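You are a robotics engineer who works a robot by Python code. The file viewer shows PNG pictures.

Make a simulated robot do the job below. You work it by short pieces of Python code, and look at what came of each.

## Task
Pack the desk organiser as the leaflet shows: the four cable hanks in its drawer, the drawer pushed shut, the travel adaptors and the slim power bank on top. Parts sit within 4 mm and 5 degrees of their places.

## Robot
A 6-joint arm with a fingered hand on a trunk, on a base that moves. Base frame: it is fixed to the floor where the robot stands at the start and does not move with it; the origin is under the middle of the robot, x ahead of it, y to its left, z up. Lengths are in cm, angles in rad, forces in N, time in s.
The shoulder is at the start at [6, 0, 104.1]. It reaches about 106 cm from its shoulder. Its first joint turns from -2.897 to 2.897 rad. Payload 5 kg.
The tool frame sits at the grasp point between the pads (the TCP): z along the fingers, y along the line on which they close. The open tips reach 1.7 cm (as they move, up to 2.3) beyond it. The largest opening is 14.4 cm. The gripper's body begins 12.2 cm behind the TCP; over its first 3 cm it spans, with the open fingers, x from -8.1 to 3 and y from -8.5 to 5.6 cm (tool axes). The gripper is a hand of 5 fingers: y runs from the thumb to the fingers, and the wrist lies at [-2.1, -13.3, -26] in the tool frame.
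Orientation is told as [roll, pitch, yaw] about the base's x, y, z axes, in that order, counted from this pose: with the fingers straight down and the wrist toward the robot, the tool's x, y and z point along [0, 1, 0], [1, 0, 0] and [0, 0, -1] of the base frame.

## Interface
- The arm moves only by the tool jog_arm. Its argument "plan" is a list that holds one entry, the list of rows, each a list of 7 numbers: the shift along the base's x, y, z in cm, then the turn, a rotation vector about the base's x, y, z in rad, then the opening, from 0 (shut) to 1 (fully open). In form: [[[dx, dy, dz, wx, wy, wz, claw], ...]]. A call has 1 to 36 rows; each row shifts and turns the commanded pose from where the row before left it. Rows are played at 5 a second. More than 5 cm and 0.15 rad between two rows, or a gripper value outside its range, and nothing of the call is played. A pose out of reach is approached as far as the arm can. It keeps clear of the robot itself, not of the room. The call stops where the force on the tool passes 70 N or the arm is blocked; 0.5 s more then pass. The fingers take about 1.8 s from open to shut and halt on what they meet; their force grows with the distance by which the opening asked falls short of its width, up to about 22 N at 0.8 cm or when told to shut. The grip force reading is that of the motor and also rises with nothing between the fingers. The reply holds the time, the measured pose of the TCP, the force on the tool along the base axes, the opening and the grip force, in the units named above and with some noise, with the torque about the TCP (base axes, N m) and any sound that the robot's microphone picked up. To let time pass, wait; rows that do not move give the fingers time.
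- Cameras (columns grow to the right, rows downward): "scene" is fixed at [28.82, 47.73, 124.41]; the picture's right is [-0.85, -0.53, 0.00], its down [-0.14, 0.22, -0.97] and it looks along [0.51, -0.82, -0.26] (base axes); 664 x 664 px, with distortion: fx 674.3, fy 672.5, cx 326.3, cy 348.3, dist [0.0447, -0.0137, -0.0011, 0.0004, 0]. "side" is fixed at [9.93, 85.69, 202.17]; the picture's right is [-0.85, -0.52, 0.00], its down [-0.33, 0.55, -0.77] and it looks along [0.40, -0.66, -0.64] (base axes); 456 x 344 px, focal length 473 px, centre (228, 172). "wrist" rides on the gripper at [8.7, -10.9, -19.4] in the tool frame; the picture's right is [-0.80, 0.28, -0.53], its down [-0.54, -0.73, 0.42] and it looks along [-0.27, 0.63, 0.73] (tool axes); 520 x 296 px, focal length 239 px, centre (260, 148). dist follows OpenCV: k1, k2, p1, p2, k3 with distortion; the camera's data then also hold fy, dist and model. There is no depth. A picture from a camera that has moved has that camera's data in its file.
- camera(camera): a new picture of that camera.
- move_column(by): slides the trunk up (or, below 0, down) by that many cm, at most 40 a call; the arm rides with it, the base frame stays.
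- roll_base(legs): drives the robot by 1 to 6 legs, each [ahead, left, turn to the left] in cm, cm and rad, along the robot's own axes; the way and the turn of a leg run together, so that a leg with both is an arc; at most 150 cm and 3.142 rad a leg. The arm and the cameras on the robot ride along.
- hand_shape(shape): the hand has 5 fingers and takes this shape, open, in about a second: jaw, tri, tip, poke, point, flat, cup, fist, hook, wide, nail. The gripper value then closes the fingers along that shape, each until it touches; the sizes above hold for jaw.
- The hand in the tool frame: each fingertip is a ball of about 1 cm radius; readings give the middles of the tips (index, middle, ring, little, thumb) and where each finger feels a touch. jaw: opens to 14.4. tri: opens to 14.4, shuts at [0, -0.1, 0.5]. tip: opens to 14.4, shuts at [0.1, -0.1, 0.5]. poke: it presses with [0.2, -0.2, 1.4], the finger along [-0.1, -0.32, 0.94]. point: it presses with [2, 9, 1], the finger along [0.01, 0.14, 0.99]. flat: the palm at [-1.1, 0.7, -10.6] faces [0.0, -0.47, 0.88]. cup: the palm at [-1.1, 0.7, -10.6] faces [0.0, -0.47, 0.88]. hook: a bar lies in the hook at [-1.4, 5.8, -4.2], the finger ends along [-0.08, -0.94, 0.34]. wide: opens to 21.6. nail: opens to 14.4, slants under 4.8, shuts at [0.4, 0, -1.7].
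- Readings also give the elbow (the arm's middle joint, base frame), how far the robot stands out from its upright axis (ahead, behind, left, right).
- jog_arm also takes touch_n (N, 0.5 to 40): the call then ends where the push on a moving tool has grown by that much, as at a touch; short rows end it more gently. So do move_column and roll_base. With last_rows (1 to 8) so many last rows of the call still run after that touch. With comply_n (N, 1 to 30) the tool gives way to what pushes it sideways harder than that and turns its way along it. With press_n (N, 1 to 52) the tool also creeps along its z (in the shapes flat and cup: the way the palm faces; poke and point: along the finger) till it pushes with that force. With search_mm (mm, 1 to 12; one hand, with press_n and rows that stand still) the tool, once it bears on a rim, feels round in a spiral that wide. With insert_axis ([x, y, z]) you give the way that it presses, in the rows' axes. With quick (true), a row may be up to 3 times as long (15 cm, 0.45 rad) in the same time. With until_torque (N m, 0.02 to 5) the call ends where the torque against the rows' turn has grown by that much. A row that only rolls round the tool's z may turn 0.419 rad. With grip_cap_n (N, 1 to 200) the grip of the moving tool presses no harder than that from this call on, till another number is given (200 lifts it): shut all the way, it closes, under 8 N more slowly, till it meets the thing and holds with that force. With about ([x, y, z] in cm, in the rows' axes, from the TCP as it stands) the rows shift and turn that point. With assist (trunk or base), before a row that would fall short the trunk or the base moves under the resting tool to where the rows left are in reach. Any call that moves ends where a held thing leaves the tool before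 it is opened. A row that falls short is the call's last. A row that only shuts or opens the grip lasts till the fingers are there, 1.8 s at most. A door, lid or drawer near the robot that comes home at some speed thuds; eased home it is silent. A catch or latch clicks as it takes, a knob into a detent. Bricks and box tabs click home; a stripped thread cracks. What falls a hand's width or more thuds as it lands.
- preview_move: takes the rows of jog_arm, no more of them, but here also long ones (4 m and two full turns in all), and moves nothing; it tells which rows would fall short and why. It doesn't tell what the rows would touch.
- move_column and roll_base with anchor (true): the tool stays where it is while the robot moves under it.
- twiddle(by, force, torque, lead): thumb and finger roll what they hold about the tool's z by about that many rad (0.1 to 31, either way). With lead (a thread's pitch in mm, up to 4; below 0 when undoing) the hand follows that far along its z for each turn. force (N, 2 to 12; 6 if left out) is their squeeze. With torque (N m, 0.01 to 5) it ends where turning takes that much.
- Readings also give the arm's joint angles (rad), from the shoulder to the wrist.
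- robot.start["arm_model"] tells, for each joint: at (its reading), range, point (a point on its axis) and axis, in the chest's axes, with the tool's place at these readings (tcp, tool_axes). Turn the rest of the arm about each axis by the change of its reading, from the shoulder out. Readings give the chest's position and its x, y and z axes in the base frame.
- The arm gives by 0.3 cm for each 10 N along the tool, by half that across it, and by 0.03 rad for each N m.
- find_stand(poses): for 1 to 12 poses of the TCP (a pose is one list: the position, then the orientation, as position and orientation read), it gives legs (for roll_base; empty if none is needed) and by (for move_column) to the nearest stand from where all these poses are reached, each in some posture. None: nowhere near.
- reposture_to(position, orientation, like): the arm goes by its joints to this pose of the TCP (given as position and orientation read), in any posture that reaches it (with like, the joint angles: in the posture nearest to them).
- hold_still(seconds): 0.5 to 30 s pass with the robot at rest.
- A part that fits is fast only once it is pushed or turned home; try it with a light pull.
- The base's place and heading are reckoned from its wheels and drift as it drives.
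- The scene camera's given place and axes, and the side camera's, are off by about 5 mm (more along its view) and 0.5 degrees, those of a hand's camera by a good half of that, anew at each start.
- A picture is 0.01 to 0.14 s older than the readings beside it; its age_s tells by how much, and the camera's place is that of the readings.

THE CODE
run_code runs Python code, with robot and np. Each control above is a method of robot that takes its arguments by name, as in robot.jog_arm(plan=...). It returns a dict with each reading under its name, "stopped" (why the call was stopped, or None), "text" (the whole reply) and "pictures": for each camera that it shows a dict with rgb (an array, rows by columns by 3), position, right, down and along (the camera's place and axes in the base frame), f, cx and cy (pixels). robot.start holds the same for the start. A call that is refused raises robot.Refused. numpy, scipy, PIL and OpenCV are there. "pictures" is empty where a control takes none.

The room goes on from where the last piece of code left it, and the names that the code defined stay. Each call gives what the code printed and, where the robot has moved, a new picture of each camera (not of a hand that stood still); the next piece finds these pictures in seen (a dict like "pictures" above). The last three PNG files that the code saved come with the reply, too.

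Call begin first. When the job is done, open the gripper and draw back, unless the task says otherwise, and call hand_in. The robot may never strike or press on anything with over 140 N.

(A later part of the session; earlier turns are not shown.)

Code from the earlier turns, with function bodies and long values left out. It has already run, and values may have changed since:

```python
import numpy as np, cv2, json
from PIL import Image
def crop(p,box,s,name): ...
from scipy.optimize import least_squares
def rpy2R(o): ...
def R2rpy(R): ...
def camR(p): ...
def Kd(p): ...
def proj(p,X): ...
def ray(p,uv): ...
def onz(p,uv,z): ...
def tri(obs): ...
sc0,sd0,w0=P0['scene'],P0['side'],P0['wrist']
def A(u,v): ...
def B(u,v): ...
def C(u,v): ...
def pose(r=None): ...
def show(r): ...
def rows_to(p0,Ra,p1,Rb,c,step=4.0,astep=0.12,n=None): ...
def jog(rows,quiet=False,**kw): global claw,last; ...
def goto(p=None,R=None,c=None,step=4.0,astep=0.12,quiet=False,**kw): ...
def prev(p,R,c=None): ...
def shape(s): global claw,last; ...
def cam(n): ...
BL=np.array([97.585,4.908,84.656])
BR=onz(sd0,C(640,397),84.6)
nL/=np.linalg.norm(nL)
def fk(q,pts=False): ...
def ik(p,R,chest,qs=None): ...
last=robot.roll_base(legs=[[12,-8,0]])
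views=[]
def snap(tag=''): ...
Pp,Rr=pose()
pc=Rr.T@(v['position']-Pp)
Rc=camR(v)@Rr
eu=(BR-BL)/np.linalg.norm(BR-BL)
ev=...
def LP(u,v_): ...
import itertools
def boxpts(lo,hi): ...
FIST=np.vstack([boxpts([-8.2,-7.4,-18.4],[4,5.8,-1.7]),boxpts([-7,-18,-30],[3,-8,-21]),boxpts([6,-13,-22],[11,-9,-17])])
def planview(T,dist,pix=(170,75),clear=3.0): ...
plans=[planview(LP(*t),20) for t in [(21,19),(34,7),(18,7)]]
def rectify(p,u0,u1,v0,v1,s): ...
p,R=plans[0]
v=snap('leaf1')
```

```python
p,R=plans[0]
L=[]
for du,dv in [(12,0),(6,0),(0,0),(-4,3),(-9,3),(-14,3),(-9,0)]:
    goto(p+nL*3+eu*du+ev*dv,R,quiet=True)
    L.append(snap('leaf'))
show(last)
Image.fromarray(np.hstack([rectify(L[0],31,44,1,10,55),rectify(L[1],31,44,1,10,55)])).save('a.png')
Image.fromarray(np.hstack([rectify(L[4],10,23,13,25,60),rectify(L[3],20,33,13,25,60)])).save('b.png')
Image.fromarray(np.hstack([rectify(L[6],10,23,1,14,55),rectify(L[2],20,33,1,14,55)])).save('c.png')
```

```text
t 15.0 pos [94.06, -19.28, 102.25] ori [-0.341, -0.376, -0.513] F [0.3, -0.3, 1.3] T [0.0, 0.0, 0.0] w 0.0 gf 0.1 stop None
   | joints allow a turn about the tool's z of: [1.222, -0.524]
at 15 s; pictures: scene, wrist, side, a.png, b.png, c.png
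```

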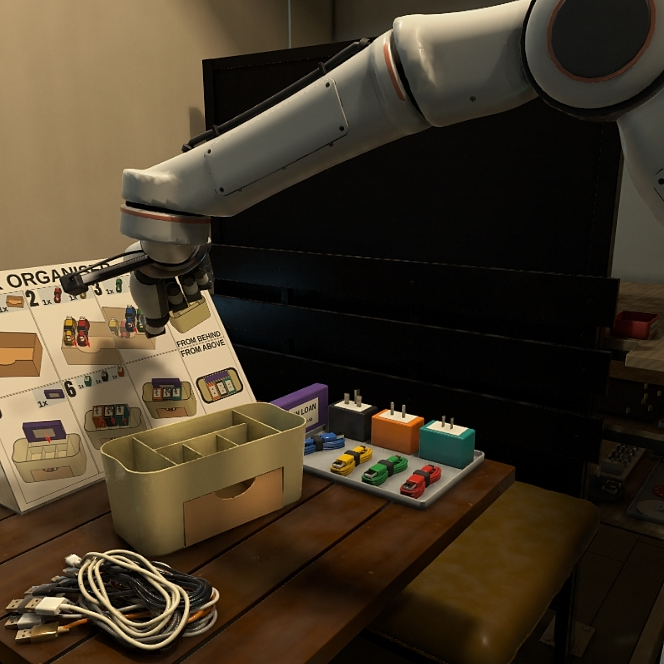

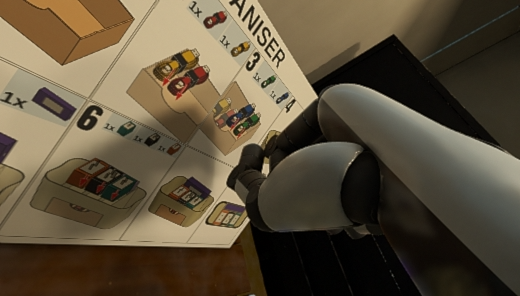

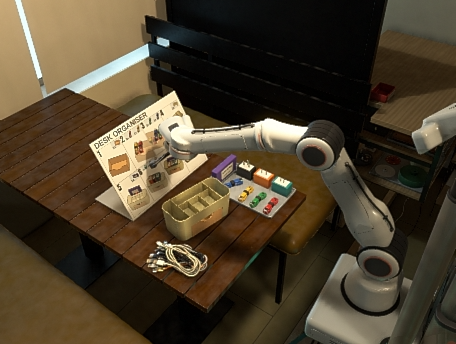

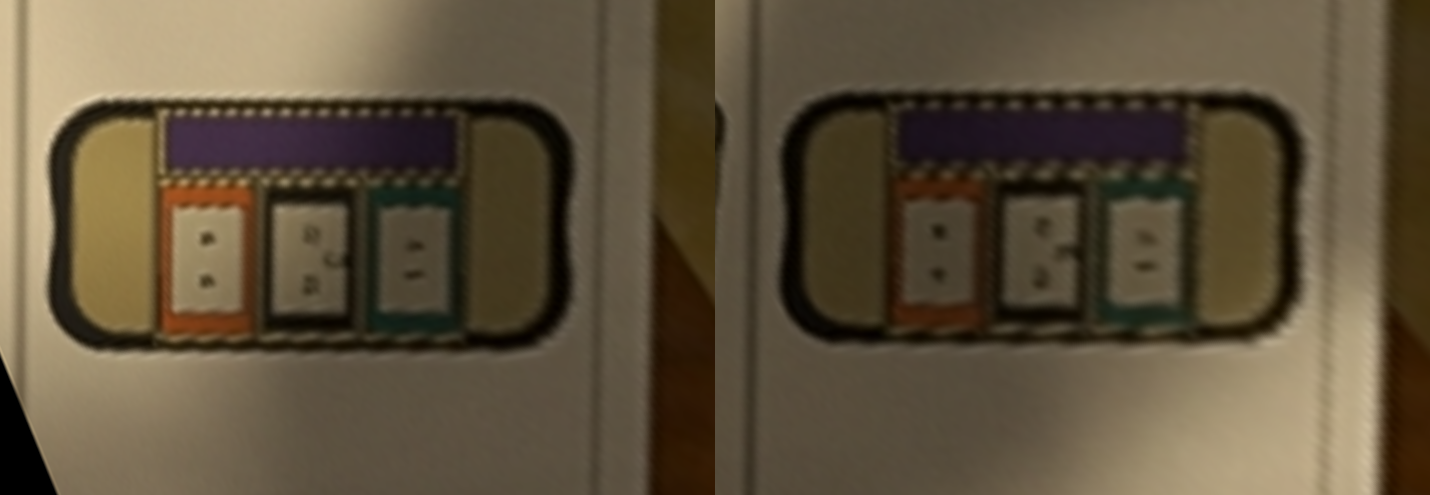

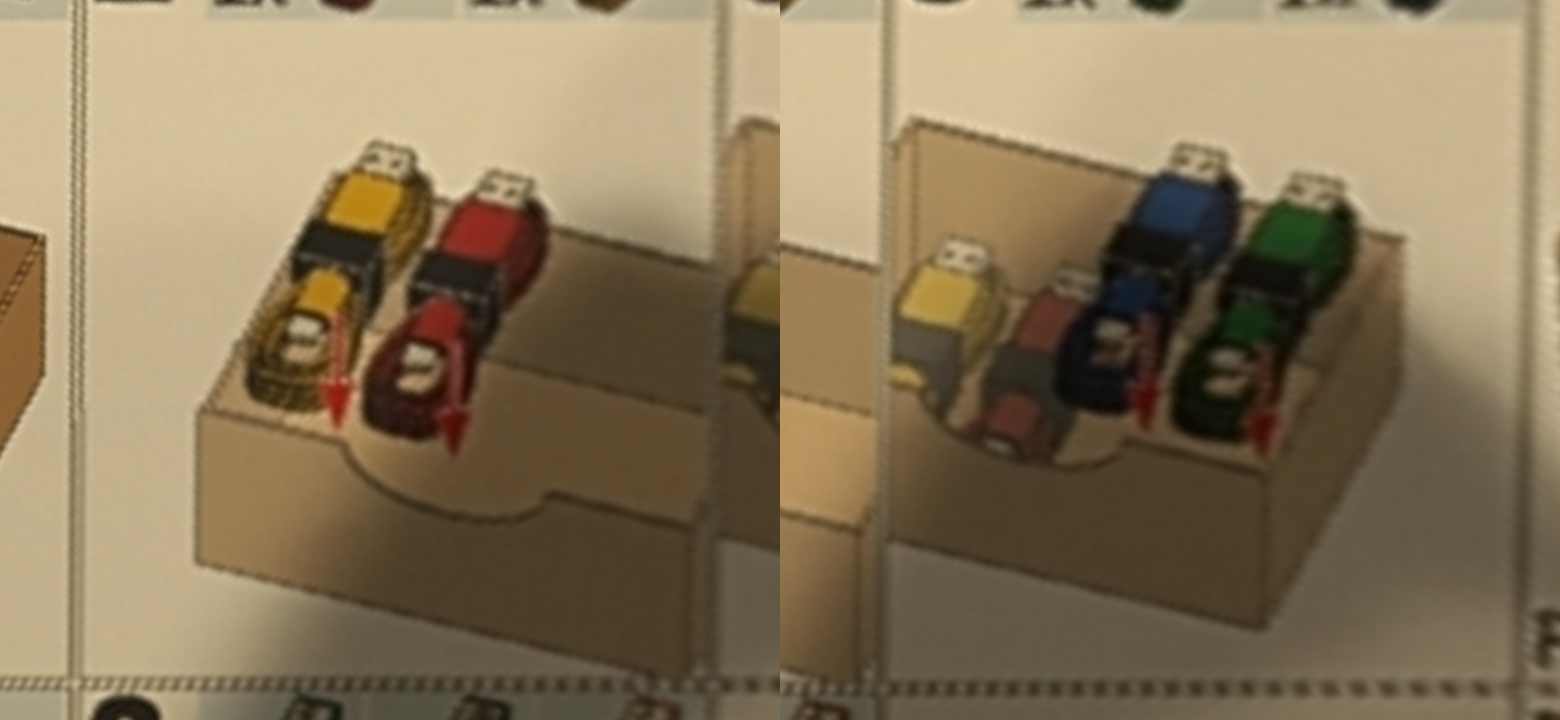

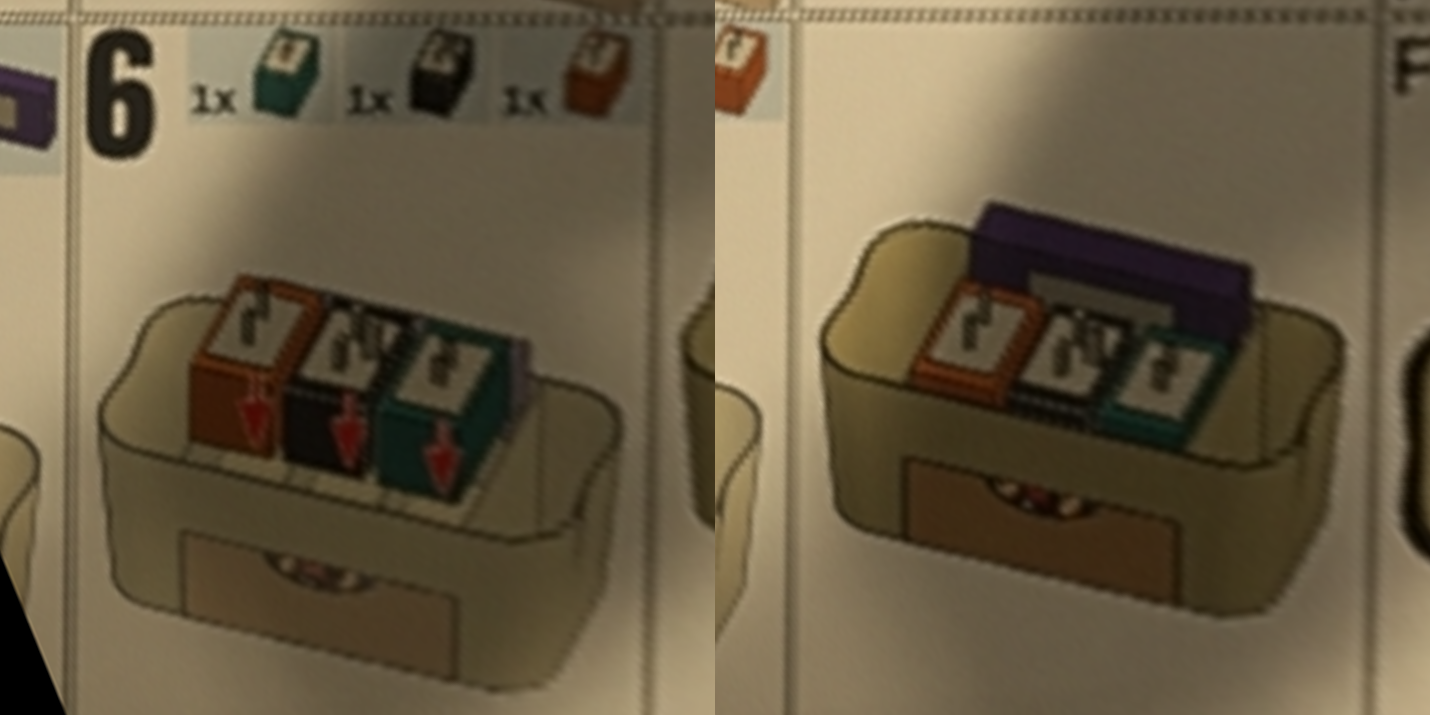

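```python
goto([84,-22,106],[-0.1,-0.1,-0.3],quiet=True)
V={}
for tag,p,o in [('o1',[84,-22,102],[0,0.25,-0.26]),('o2',[76,-17,101],[0,0.1,-0.26]),('o3',[66,-13,98],[0,-0.1,-0.26]),('t1',[68,-38,100],[0,0.2,0]),('t2',[80,-41,101],[0,0.2,0])]:
    goto(p,o,quiet=True); V[tag]=snap(tag); print(tag,last['position'],last['orientation'],last['joint angles'])
def up(p,s=2,box=None):
    a=p['rgb'] if isinstance(p,dict) else p
    if box: a=a[box[1]:box[3],box[0]:box[2]]
    return cv2.resize(a,None,fx=s,fy=s,interpolation=cv2.INTER_CUBIC)
def save(a,n): Image.fromarray(a).save(n)
save(np.vstack([up(V['o1'],2.5),up(V['o2'],2.5)]),'a.png')
save(up(V['o3'],2.5),'b.png')
save(np.vstack([up(V['t1'],2.5),up(V['t2'],2.5)]),'c.png')
```

```text
o1 [83.85, -22.12, 102.01] [0.001, 0.256, -0.256] [0.243, 0.478, 0.0, 1.258, -0.332, 1.19, -0.307]
o2 [75.91, -16.88, 101.01] [-0.001, 0.095, -0.263] [0.173, 0.11, 0.0, 1.815, -0.278, 0.775, -0.065]
o3 [65.94, -13.16, 97.95] [0.004, -0.095, -0.258] [0.098, -0.26, 0.0, 2.34, -0.424, 0.396, 0.328]
t1 [68.17, -37.87, 100.1] [-0.002, 0.204, -0.004] [0.646, 0.257, 0.0, 1.627, 0.035, 1.077, -1.087]
t2 [79.95, -41.08, 100.99] [-0.002, 0.202, -0.002] [0.576, 0.602, 0.0, 1.107, -0.08, 1.255, -1.009]
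at 24 s; pictures: scene, wrist, side, a.png, b.png, c.png
```

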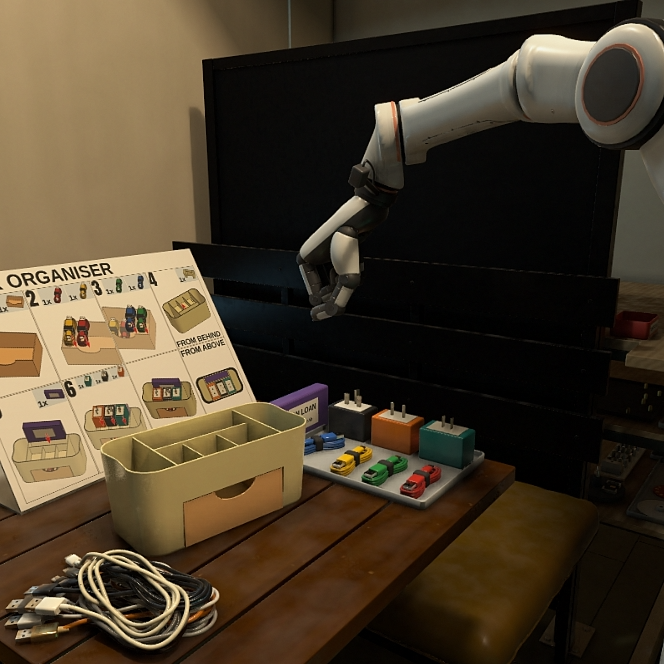

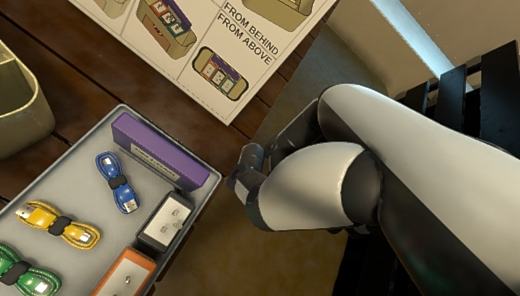

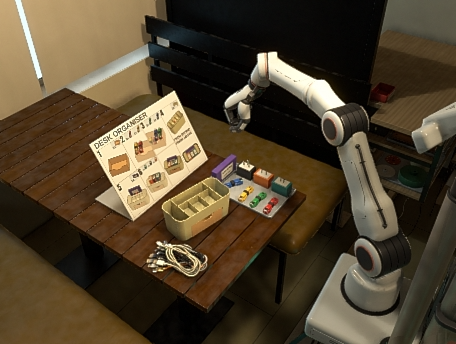

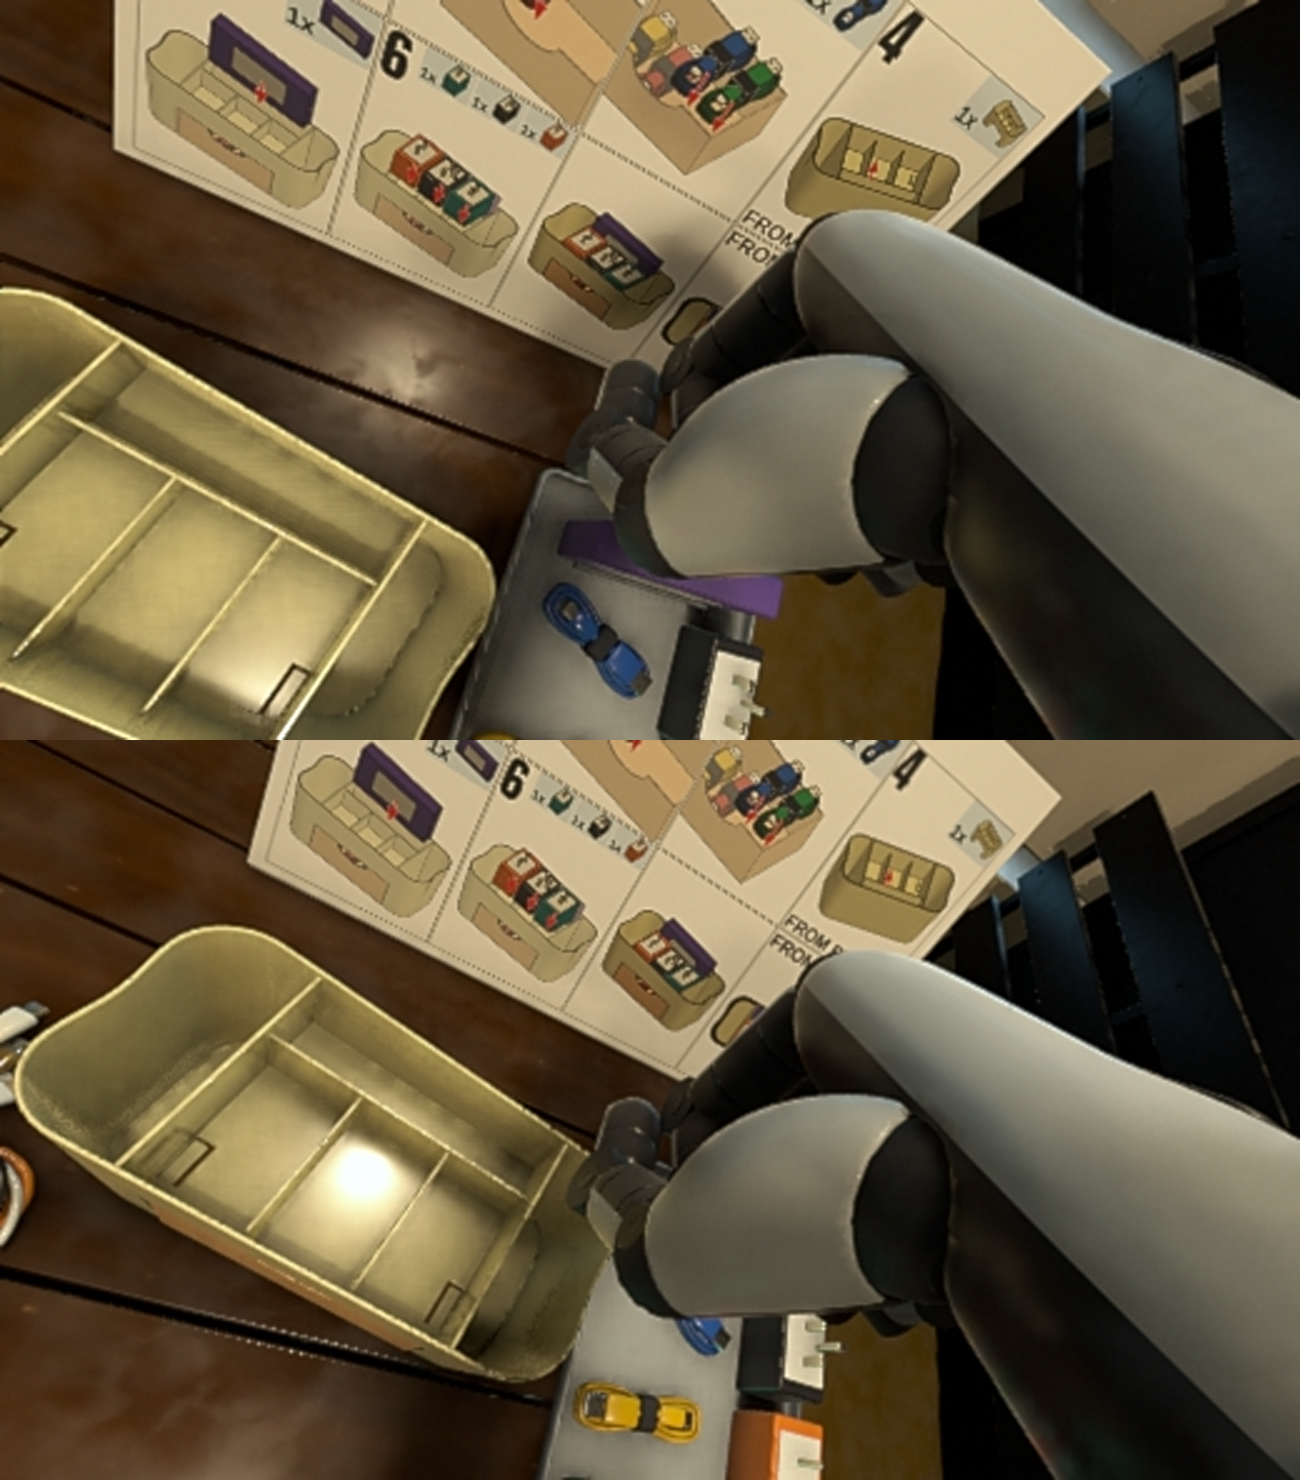

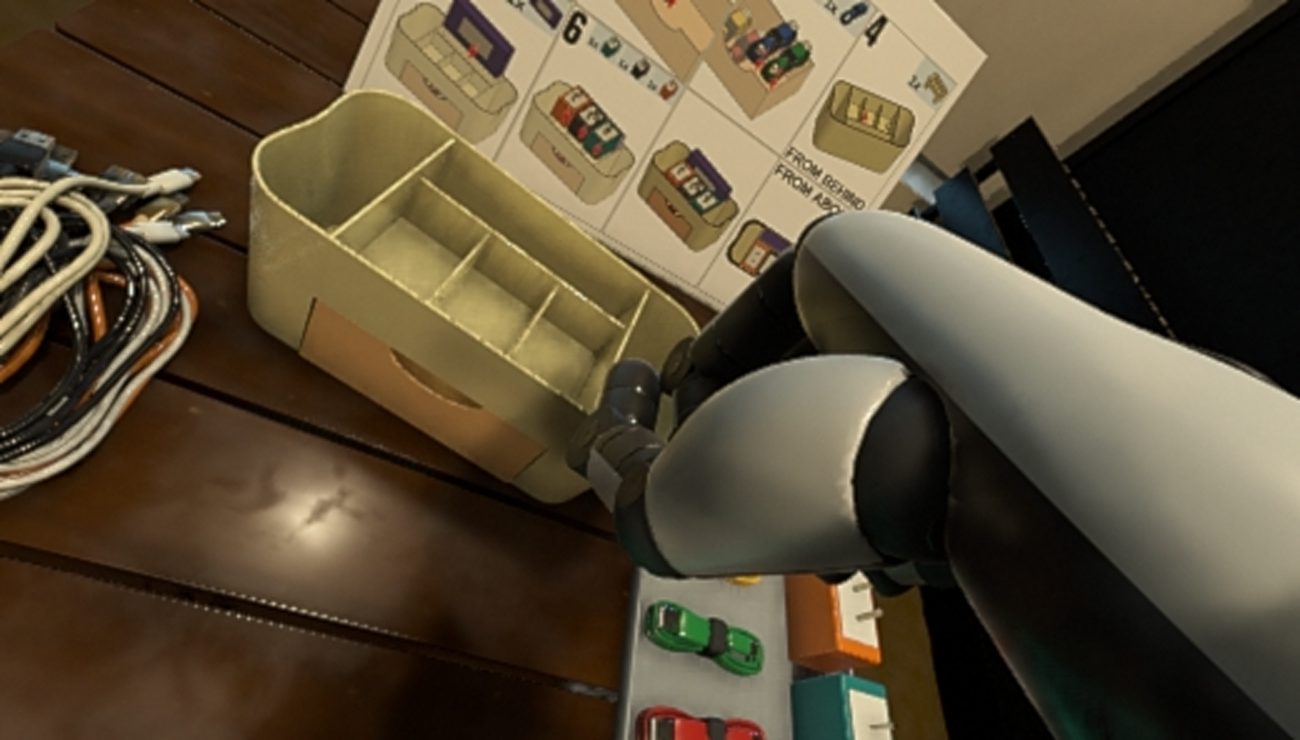

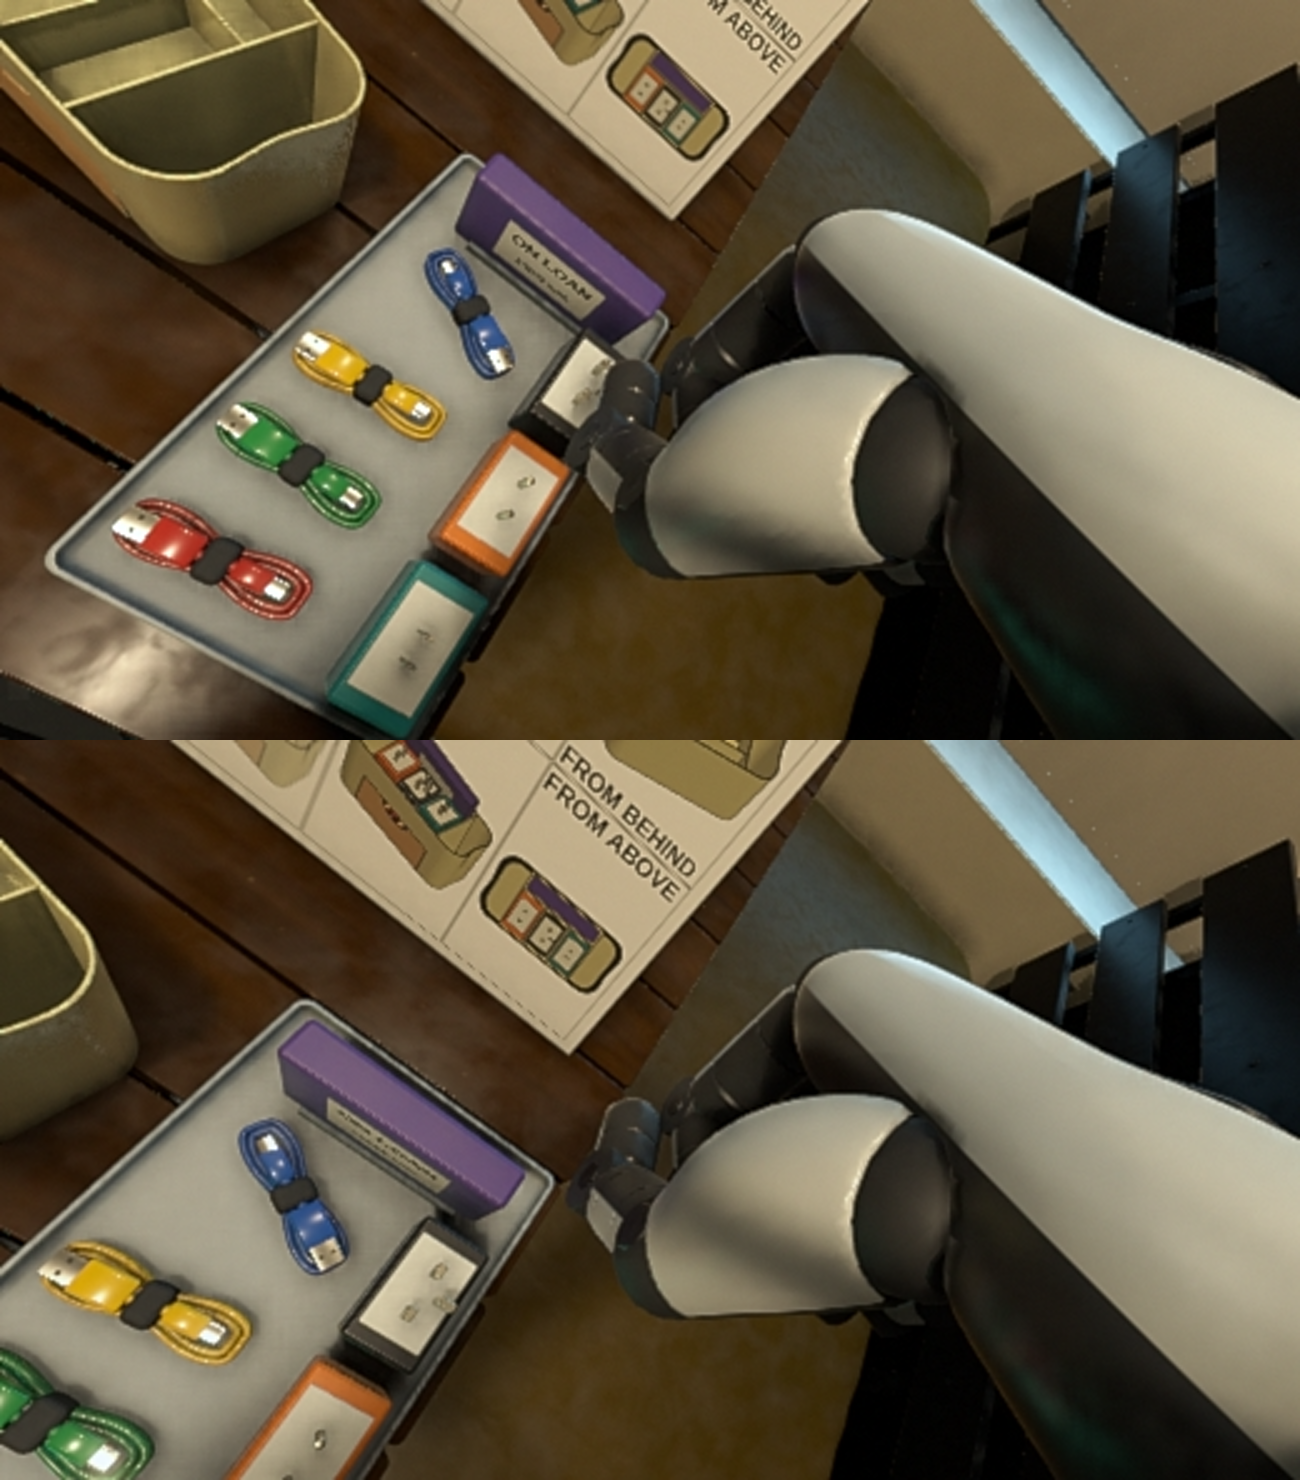

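```python
rs=[robot.camera(camera='wrist') for _ in range(8)]
print(rs[0].keys()); print(rs[0]['text'])
for r in rs:
    p=r['pictures']['wrist']; print(r.get('clock'),r.get('position'),r.get('orientation'),p['position'],p['along'],p['right'])
rs2=[robot.hold_still(seconds=0.5) for _ in range(5)]
for r in rs2: print(r['clock'],r['position'],r['orientation'],r['ft_force'],r['joint angles'],r['chest position'])
print(np.std([r['pictures']['wrist']['rgb'].astype(float) for r in rs],0).mean())
```

```text
dict_keys(['stopped', 'text', 'taken', 'pictures'])
taken
None None None [ 73.16 -32.31 122.06] [ 0.466 -0.268 -0.843] [ 0.384 -0.798  0.466]
None None None [ 73.16 -32.31 122.06] [ 0.466 -0.268 -0.843] [ 0.384 -0.798  0.466]
None None None [ 73.16 -32.31 122.06] [ 0.466 -0.268 -0.843] [ 0.384 -0.798  0.466]
None None None [ 73.16 -32.31 122.06] [ 0.466 -0.268 -0.843] [ 0.384 -0.798  0.466]
None None None [ 73.16 -32.31 122.06] [ 0.466 -0.268 -0.843] [ 0.384 -0.798  0.466]
None None None [ 73.16 -32.31 122.06] [ 0.466 -0.268 -0.843] [ 0.384 -0.798  0.466]
None None None [ 73.16 -32.31 122.06] [ 0.466 -0.268 -0.843] [ 0.384 -0.798  0.466]
None None None [ 73.16 -32.31 122.06] [ 0.466 -0.268 -0.843] [ 0.384 -0.798  0.466]
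24.2 [80.0, -41.06, 100.96] [-0.001, 0.198, -0.003] [0.3, 0.1, 0.1] [0.576, 0.599, 0.0, 1.114, -0.075, 1.246, -1.007] [12.06, -8.16, 104.05]
24.7 [80.0, -41.06, 100.97] [-0.003, 0.198, -0.003] [0.1, 0.0, 0.4] [0.576, 0.597, 0.0, 1.115, -0.073, 1.244, -1.007] [12.07, -8.16, 104.06]
25.2 [80.0, -41.06, 100.97] [-0.003, 0.198, -0.003] [0.3, -0.1, 0.8] [0.576, 0.597, 0.0, 1.115, -0.073, 1.244, -1.007] [12.07, -8.16, 104.06]
25.7 [80.0, -41.06, 100.97] [-0.003, 0.198, -0.003] [0.1, 0.1, 0.0] [0.576, 0.597, 0.0, 1.115, -0.073, 1.244, -1.007] [12.07, -8.16, 104.06]
26.2 [80.0, -41.06, 100.97] [-0.003, 0.198, -0.003] [-0.3, 0.1, 0.3] [0.576, 0.597, 0.0, 1.115, -0.073, 1.244, -1.007] [12.07, -8.16, 104.06]
2.8300363921744824
at 26 s; pictures: scene, wrist, side
```

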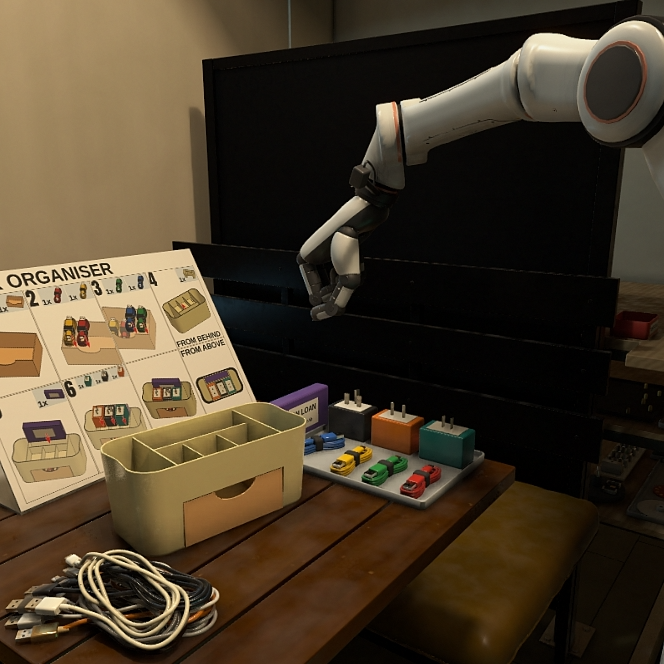

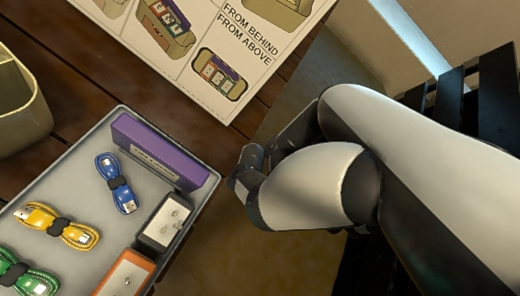

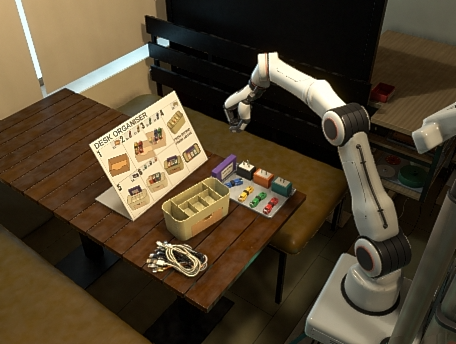

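```python
def settle(t=0.6):
    global last
    last=robot.hold_still(seconds=t); return last
def snap(tag='',n=3,fixed=False):
    settle(0.5)
    ps=[cam('wrist') for _ in range(n)]
    p=dict(ps[-1]); p['rgb']=np.mean([q['rgb'] for q in ps],0).round().astype(np.uint8)
    p['tag']=tag; p['pose']=pose(); p['q']=last['joint angles']; views.append(p); V[tag]=p; return p
def avgcam(name,n=4):
    ps=[cam(name) for _ in range(n)]
    p=dict(ps[-1]); p['rgb']=np.mean([q['rgb'] for q in ps],0).round().astype(np.uint8); return p
def aim(T,o,pix,z):
    R=rpy2R(o); d=R@Rc.T@np.array([(pix[0]-260)/239.4,(pix[1]-148)/239.4,1])
    cz=z+(R@pc)[2]; c=np.array(T)-d*(T[2]-cz)/d[2]
    return c-R@pc
OC=np.array([81,-9,93.5])
cal=[]
qs=np.array(last['joint angles'])
for i,(o,pix,z) in enumerate([([0,0,0],(130,150),102),([0,0,0.6],(150,130),102),([0,0,1.3],(150,130),101),([0,0,0.3],(200,90),104),([0,0,-0.26],(130,140),101),([0,0,-0.9],(140,150),102),([0,0,-1.4],(140,150),102),([0,0,-1.83],(140,150),102)]):
    p=aim(OC,o,pix,z); qs,e=ik(p,rpy2R(o),np.array(last['chest position']),qs); print(p,o,qs,round(e,2)); cal.append((p,o))
```

```text
[ 79.319 -22.011 102.   ] [0, 0, 0] [ 0.322  0.191  0.     1.721  0.136  0.737 -0.717] 0.0
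[ 83.878 -22.495 102.   ] [0, 0, 0.6] [ 0.399  0.485  0.     1.315  0.283  1.232 -1.577] 0.0
[ 91.909 -16.866 101.   ] [0, 0, 1.3] [ 0.3    1.161  0.     0.206 -0.057  2.098 -2.194] 1.32
[ 67.436 -24.889 104.   ] [0, 0, 0.3] [ 0.547 -0.011  0.     1.909  0.346  1.033 -1.439] 0.0
[ 75.348 -21.503 101.   ] [0, 0, -0.26] [ 0.266  0.062  0.     1.903 -0.151  0.616 -0.169] 0.0
[ 70.028 -14.776 102.   ] [0, 0, -0.9] [-0.06  -0.039  0.     1.989 -0.962  1.06   1.025] 0.0
[ 68.602  -8.809 102.   ] [0, 0, -1.4] [-0.257  0.116  0.     1.814 -1.138  1.595  1.385] 0.0
[ 69.81   -3.658 102.   ] [0, 0, -1.83] [-0.326  0.345  0.     1.517 -1.212  2.04   1.528] 0.0
at 26 s; pictures: none, as the robot has not moved
```

```python
cal[2]=(aim(OC,[0,0,1.1],(170,110),102),[0,0,1.1])
print(cal[2])
for i,(p,o) in enumerate(cal):
    goto(p,o,quiet=True); snap('c%d'%i); print(last['position'],last['orientation'],last['joint angles'])
def sheet(ps,cols=2,s=2,box=(0,0,340,296)):
    ims=[up(p,s,box) for p in ps]
    while len(ims)%cols: ims.append(np.zeros_like(ims[0]))
    return np.vstack([np.hstack(ims[i:i+cols]) for i in range(0,len(ims),cols)])
save(sheet([V['c%d'%i] for i in range(4)]),'a.png')
save(sheet([V['c%d'%i] for i in range(4,8)]),'b.png')
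```

```text
(array([ 87.818, -23.093, 102.   ]), [0, 0, 1.1])
[79.32, -21.78, 102.01] [0.003, -0.001, 0.001] [0.323, 0.194, 0.0, 1.719, 0.145, 0.737, -0.723]
[83.8, -22.71, 101.97] [-0.004, -0.003, 0.598] [0.405, 0.483, 0.0, 1.318, 0.288, 1.23, -1.585]
[87.8, -23.15, 101.98] [0.0, -0.002, 1.101] [0.403, 0.915, 0.0, 0.614, 0.037, 1.899, -2.103]
[67.42, -24.67, 104.07] [0.001, 0.0, 0.306] [0.548, -0.009, 0.0, 1.904, 0.347, 1.04, -1.445]
[75.47, -21.55, 100.94] [-0.001, 0.0, -0.265] [0.267, 0.066, 0.0, 1.895, -0.162, 0.621, -0.157]
[69.83, -14.73, 102.27] [0.001, -0.002, -0.897] [-0.056, -0.045, 0.0, 1.99, -0.96, 1.058, 1.019]
[68.71, -9.03, 101.8] [0.0, 0.006, -1.398] [-0.246, 0.115, 0.0, 1.815, -1.129, 1.58, 1.382]
[69.86, -3.58, 101.91] [-0.002, -0.007, -1.832] [-0.325, 0.349, 0.0, 1.51, -1.222, 2.051, 1.522]
at 44 s; pictures: scene, wrist, side, a.png, b.png
```

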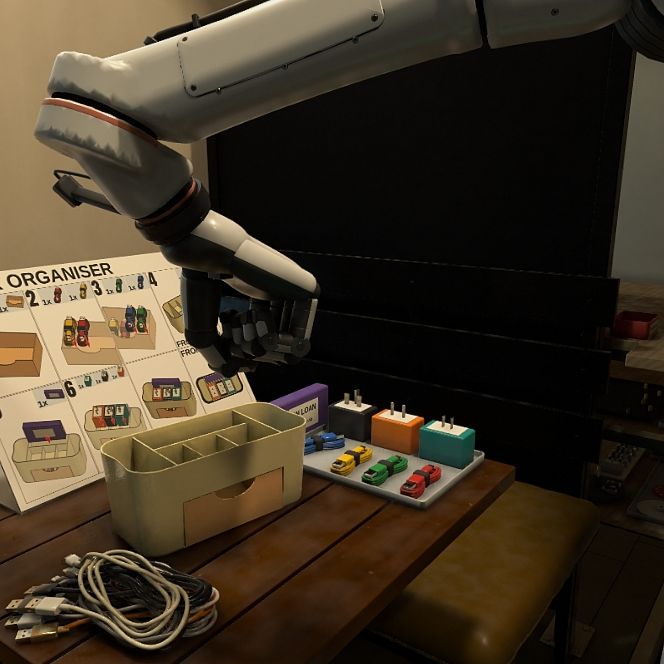

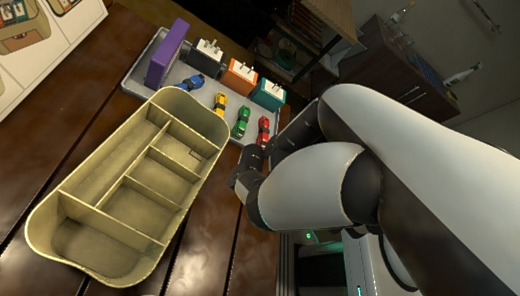

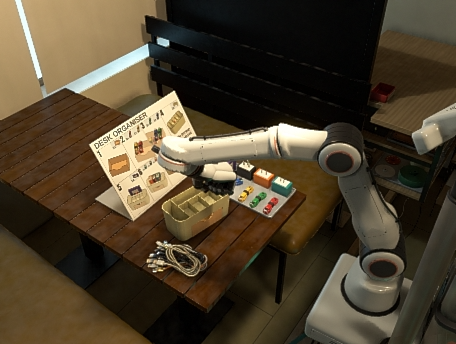

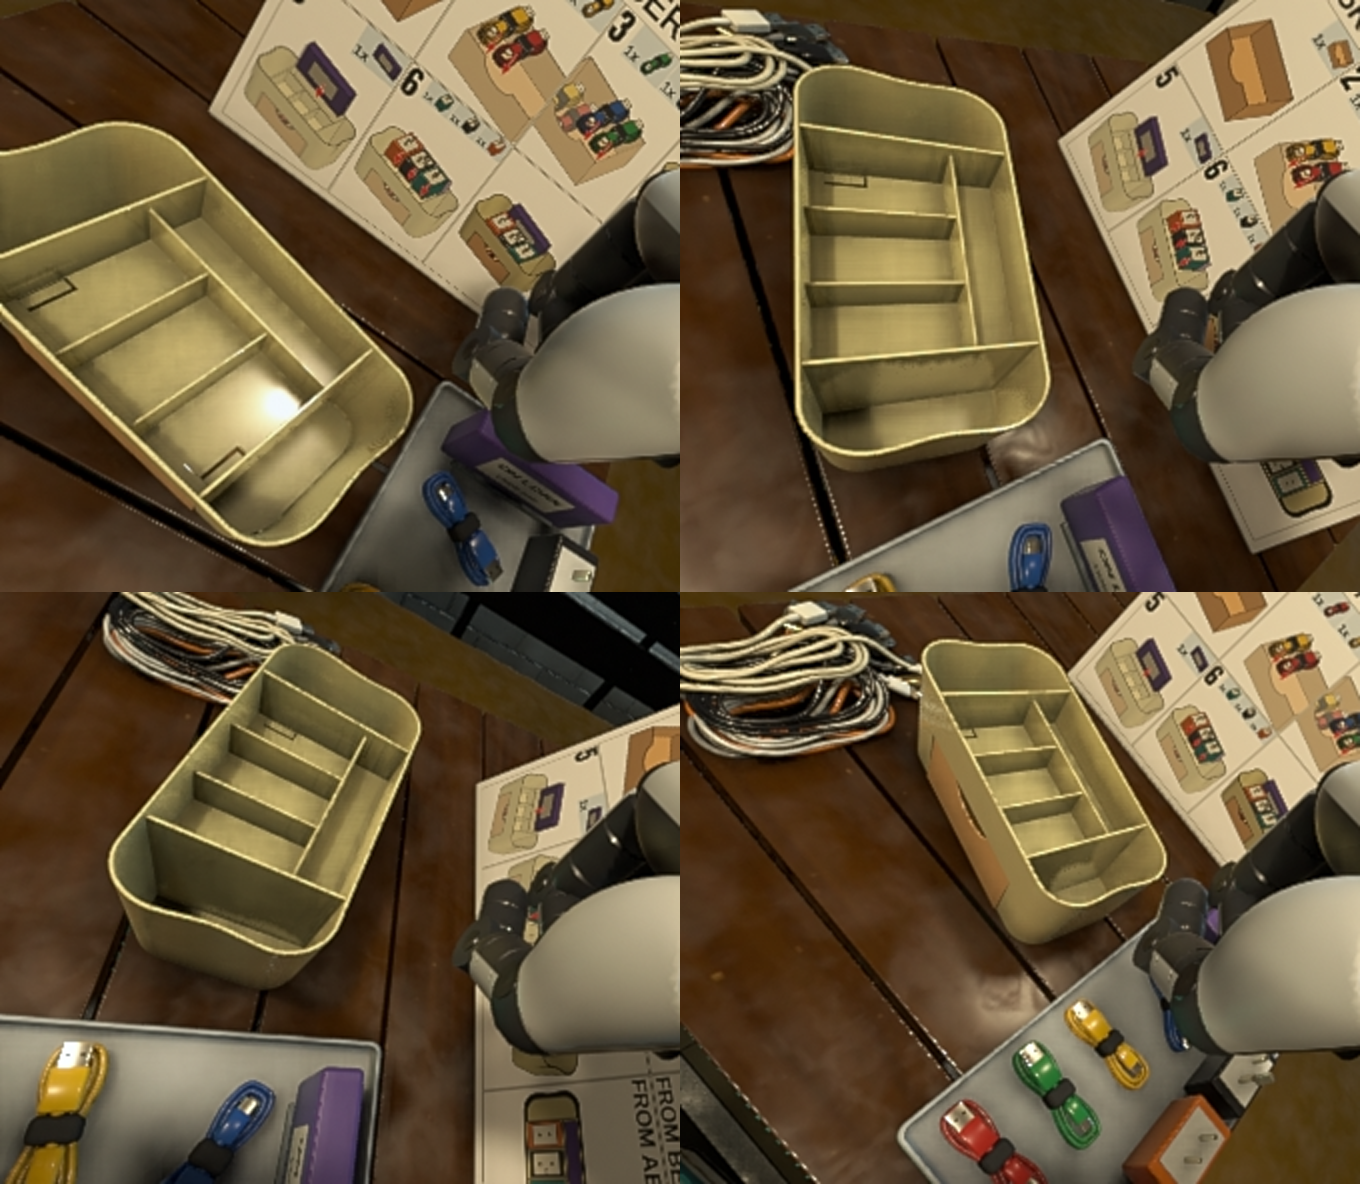

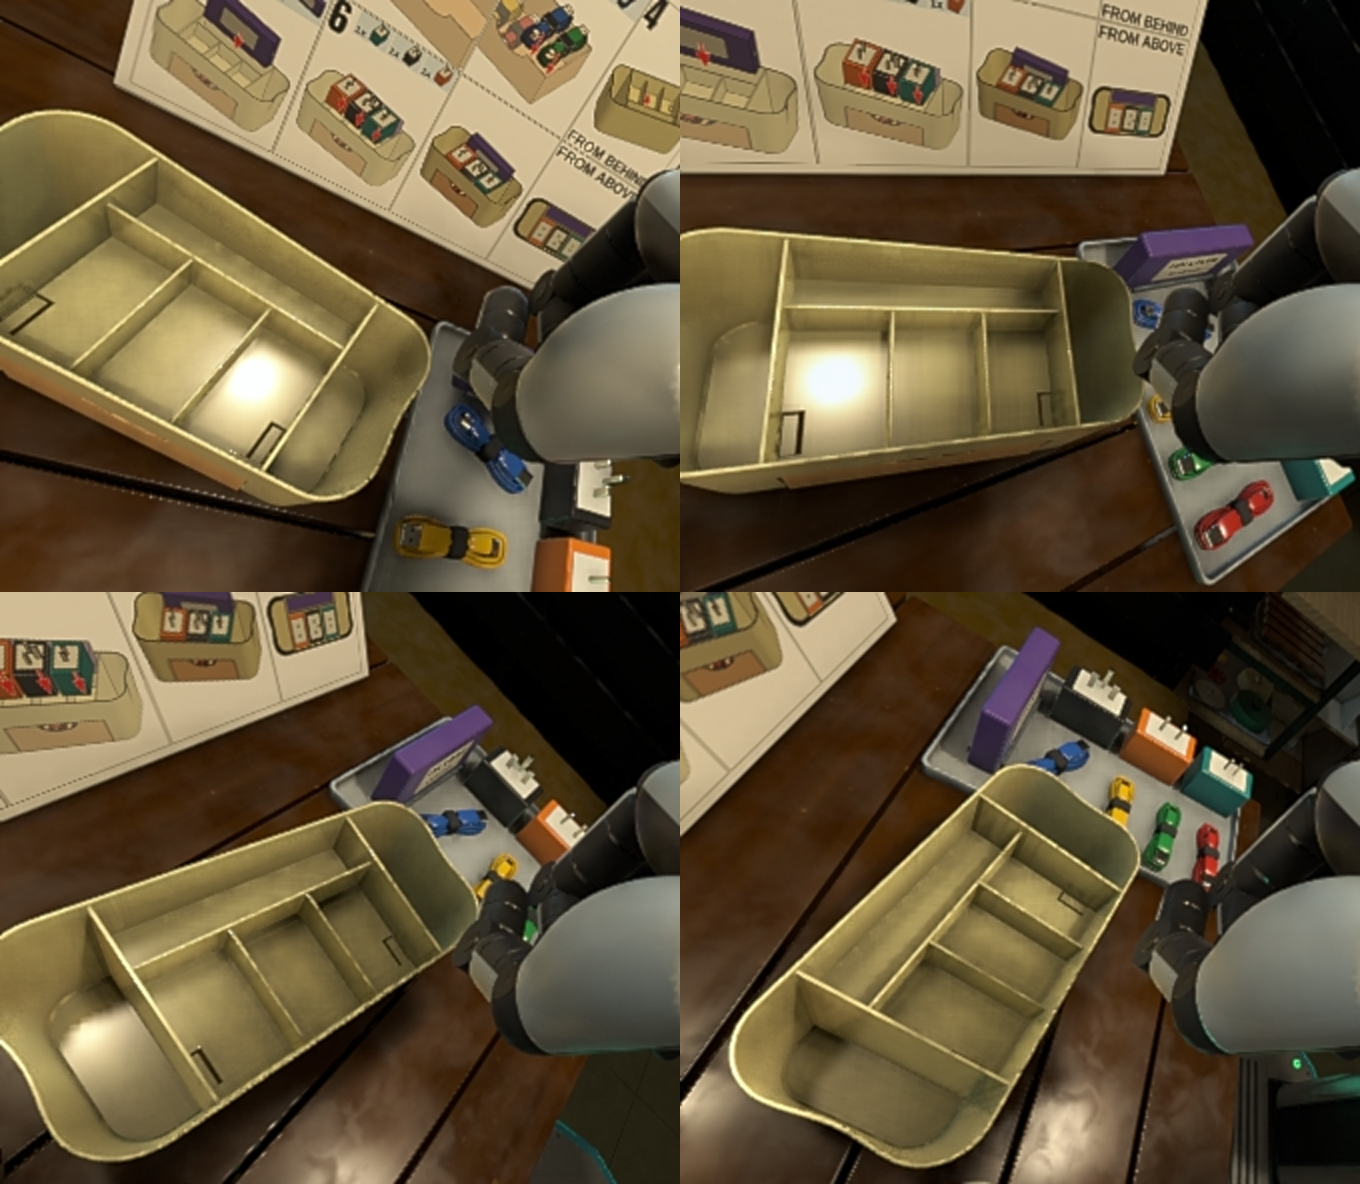

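```python
from scipy.ndimage import map_coordinates, gaussian_filter
man={'c0':dict(LB=(205,181),RB=(371,351),RF=(203,496),ML=(151,208),MR=(323,387),S1=(207,275),S2=(265,336)),
'c1':dict(LF=(802,125),LB=(1004,153),RF=(803,362),RB=(1040,343),ML=(952,156),MR=(976,343),S1=(955,216),S2=(964,284)),
'c7':dict(LB=(797,972),LF=(1008,1086),RB=(977,794),RF=(1120,891),ML=(872,1006),MR=(1022,835),S1=(931,944),S2=(980,884)),
'c6':dict(LB=(90,908),LF=(218,1104),RB=(346,815),RF=(441,953),ML=(135,970),MR=(369,865)),
'c4':dict(LB=(157,160),RB=(377,304),RF=(265,468),ML=(108,204),MR=(342,341)),
'c5':dict(LB=(786,240),LF=(765,465),RB=(1059,261),RF=(1079,424)),
'c2':dict(LF=(265,670),LB=(410,750),RF=(147,819),RB=(347,900))}
PP={}
for n in ['LB','LF','RB','RF','ML','MR','S1','S2']:
    obs=[(V[k],(m[n][0]%680/2,m[n][1]%592/2)) for k,m in man.items() if n in m]
    X,r=tri(obs); PP[n]=X; print(n,X,r.round(1))
print(np.linalg.norm(PP['LB']-PP['RB']),np.linalg.norm(PP['LB']-PP['LF']))
# nominal mount from settled views
pcs=[];Rcs=[]
for i in range(8):
    v=V['c%d'%i];Pp,Rr=v['pose'];pcs.append(Rr.T@(v['position']-Pp));Rcs.append(camR(v)@Rr)
print(np.array(pcs)); pc=np.mean(pcs,0);U,_,Vt=np.linalg.svd(np.mean(Rcs,0));Rc=U@Vt;print(Rc)
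```

```text
LB [85.82  -2.315 94.29 ] [ 1.8 -2.6  1.8 -0.2  0.9  3.5  0.8  0.4  0.3 -0.8  1.6  1.7  1.4  0.3]
LF [75.523  0.808 94.188] [ 1.5 -0.1  1.3  1.8  1.8 -0.1 -0.3  0.7  2.4  0.8]
RB [ 81.89  -15.59   93.979] [ 1.8 -1.5  1.3 -0.2  1.6  3.1  0.9  1.5  0.9 -0.1  0.5  2.   2.5 -0.1]
RF [ 71.411 -12.432  94.067] [ 0.5 -0.7  2.1  1.   1.4  2.3  1.5  0.1 -0.2  1.7  1.3  2.3  2.8 -1.2]
ML [82.572 -1.584 93.743] [ 1.4 -0.2  0.6 -1.3  0.6  4.1  1.5 -0.6  1.3 -0.4]
MR [ 78.696 -14.199  93.698] [ 0.7 -2.5  1.4  0.1  0.6  1.7  1.1 -0.1 -0.4  2.3]
S1 [81.184 -5.749 93.052] [ 1.2 -0.8  1.1  0.2  1.6  2. ]
S2 [ 79.849 -10.201  92.854] [ 1.7 -0.7  1.  -0.1  1.8  2.7]
13.848245317859337 10.76103281747247
[[  8.599 -10.932 -19.385]
 [  8.661 -10.905 -19.328]
 [  8.752 -10.932 -19.372]
 [  8.61  -10.961 -19.321]
 [  8.712 -10.97  -19.479]
 [  8.764 -10.817 -19.343]
 [  8.662 -11.071 -19.474]
 [  8.707 -10.824 -19.484]]
[[-0.797  0.284 -0.533]
 [-0.542 -0.726  0.424]
 [-0.267  0.627  0.732]]
at 44 s; pictures: none, as the robot has not moved
```

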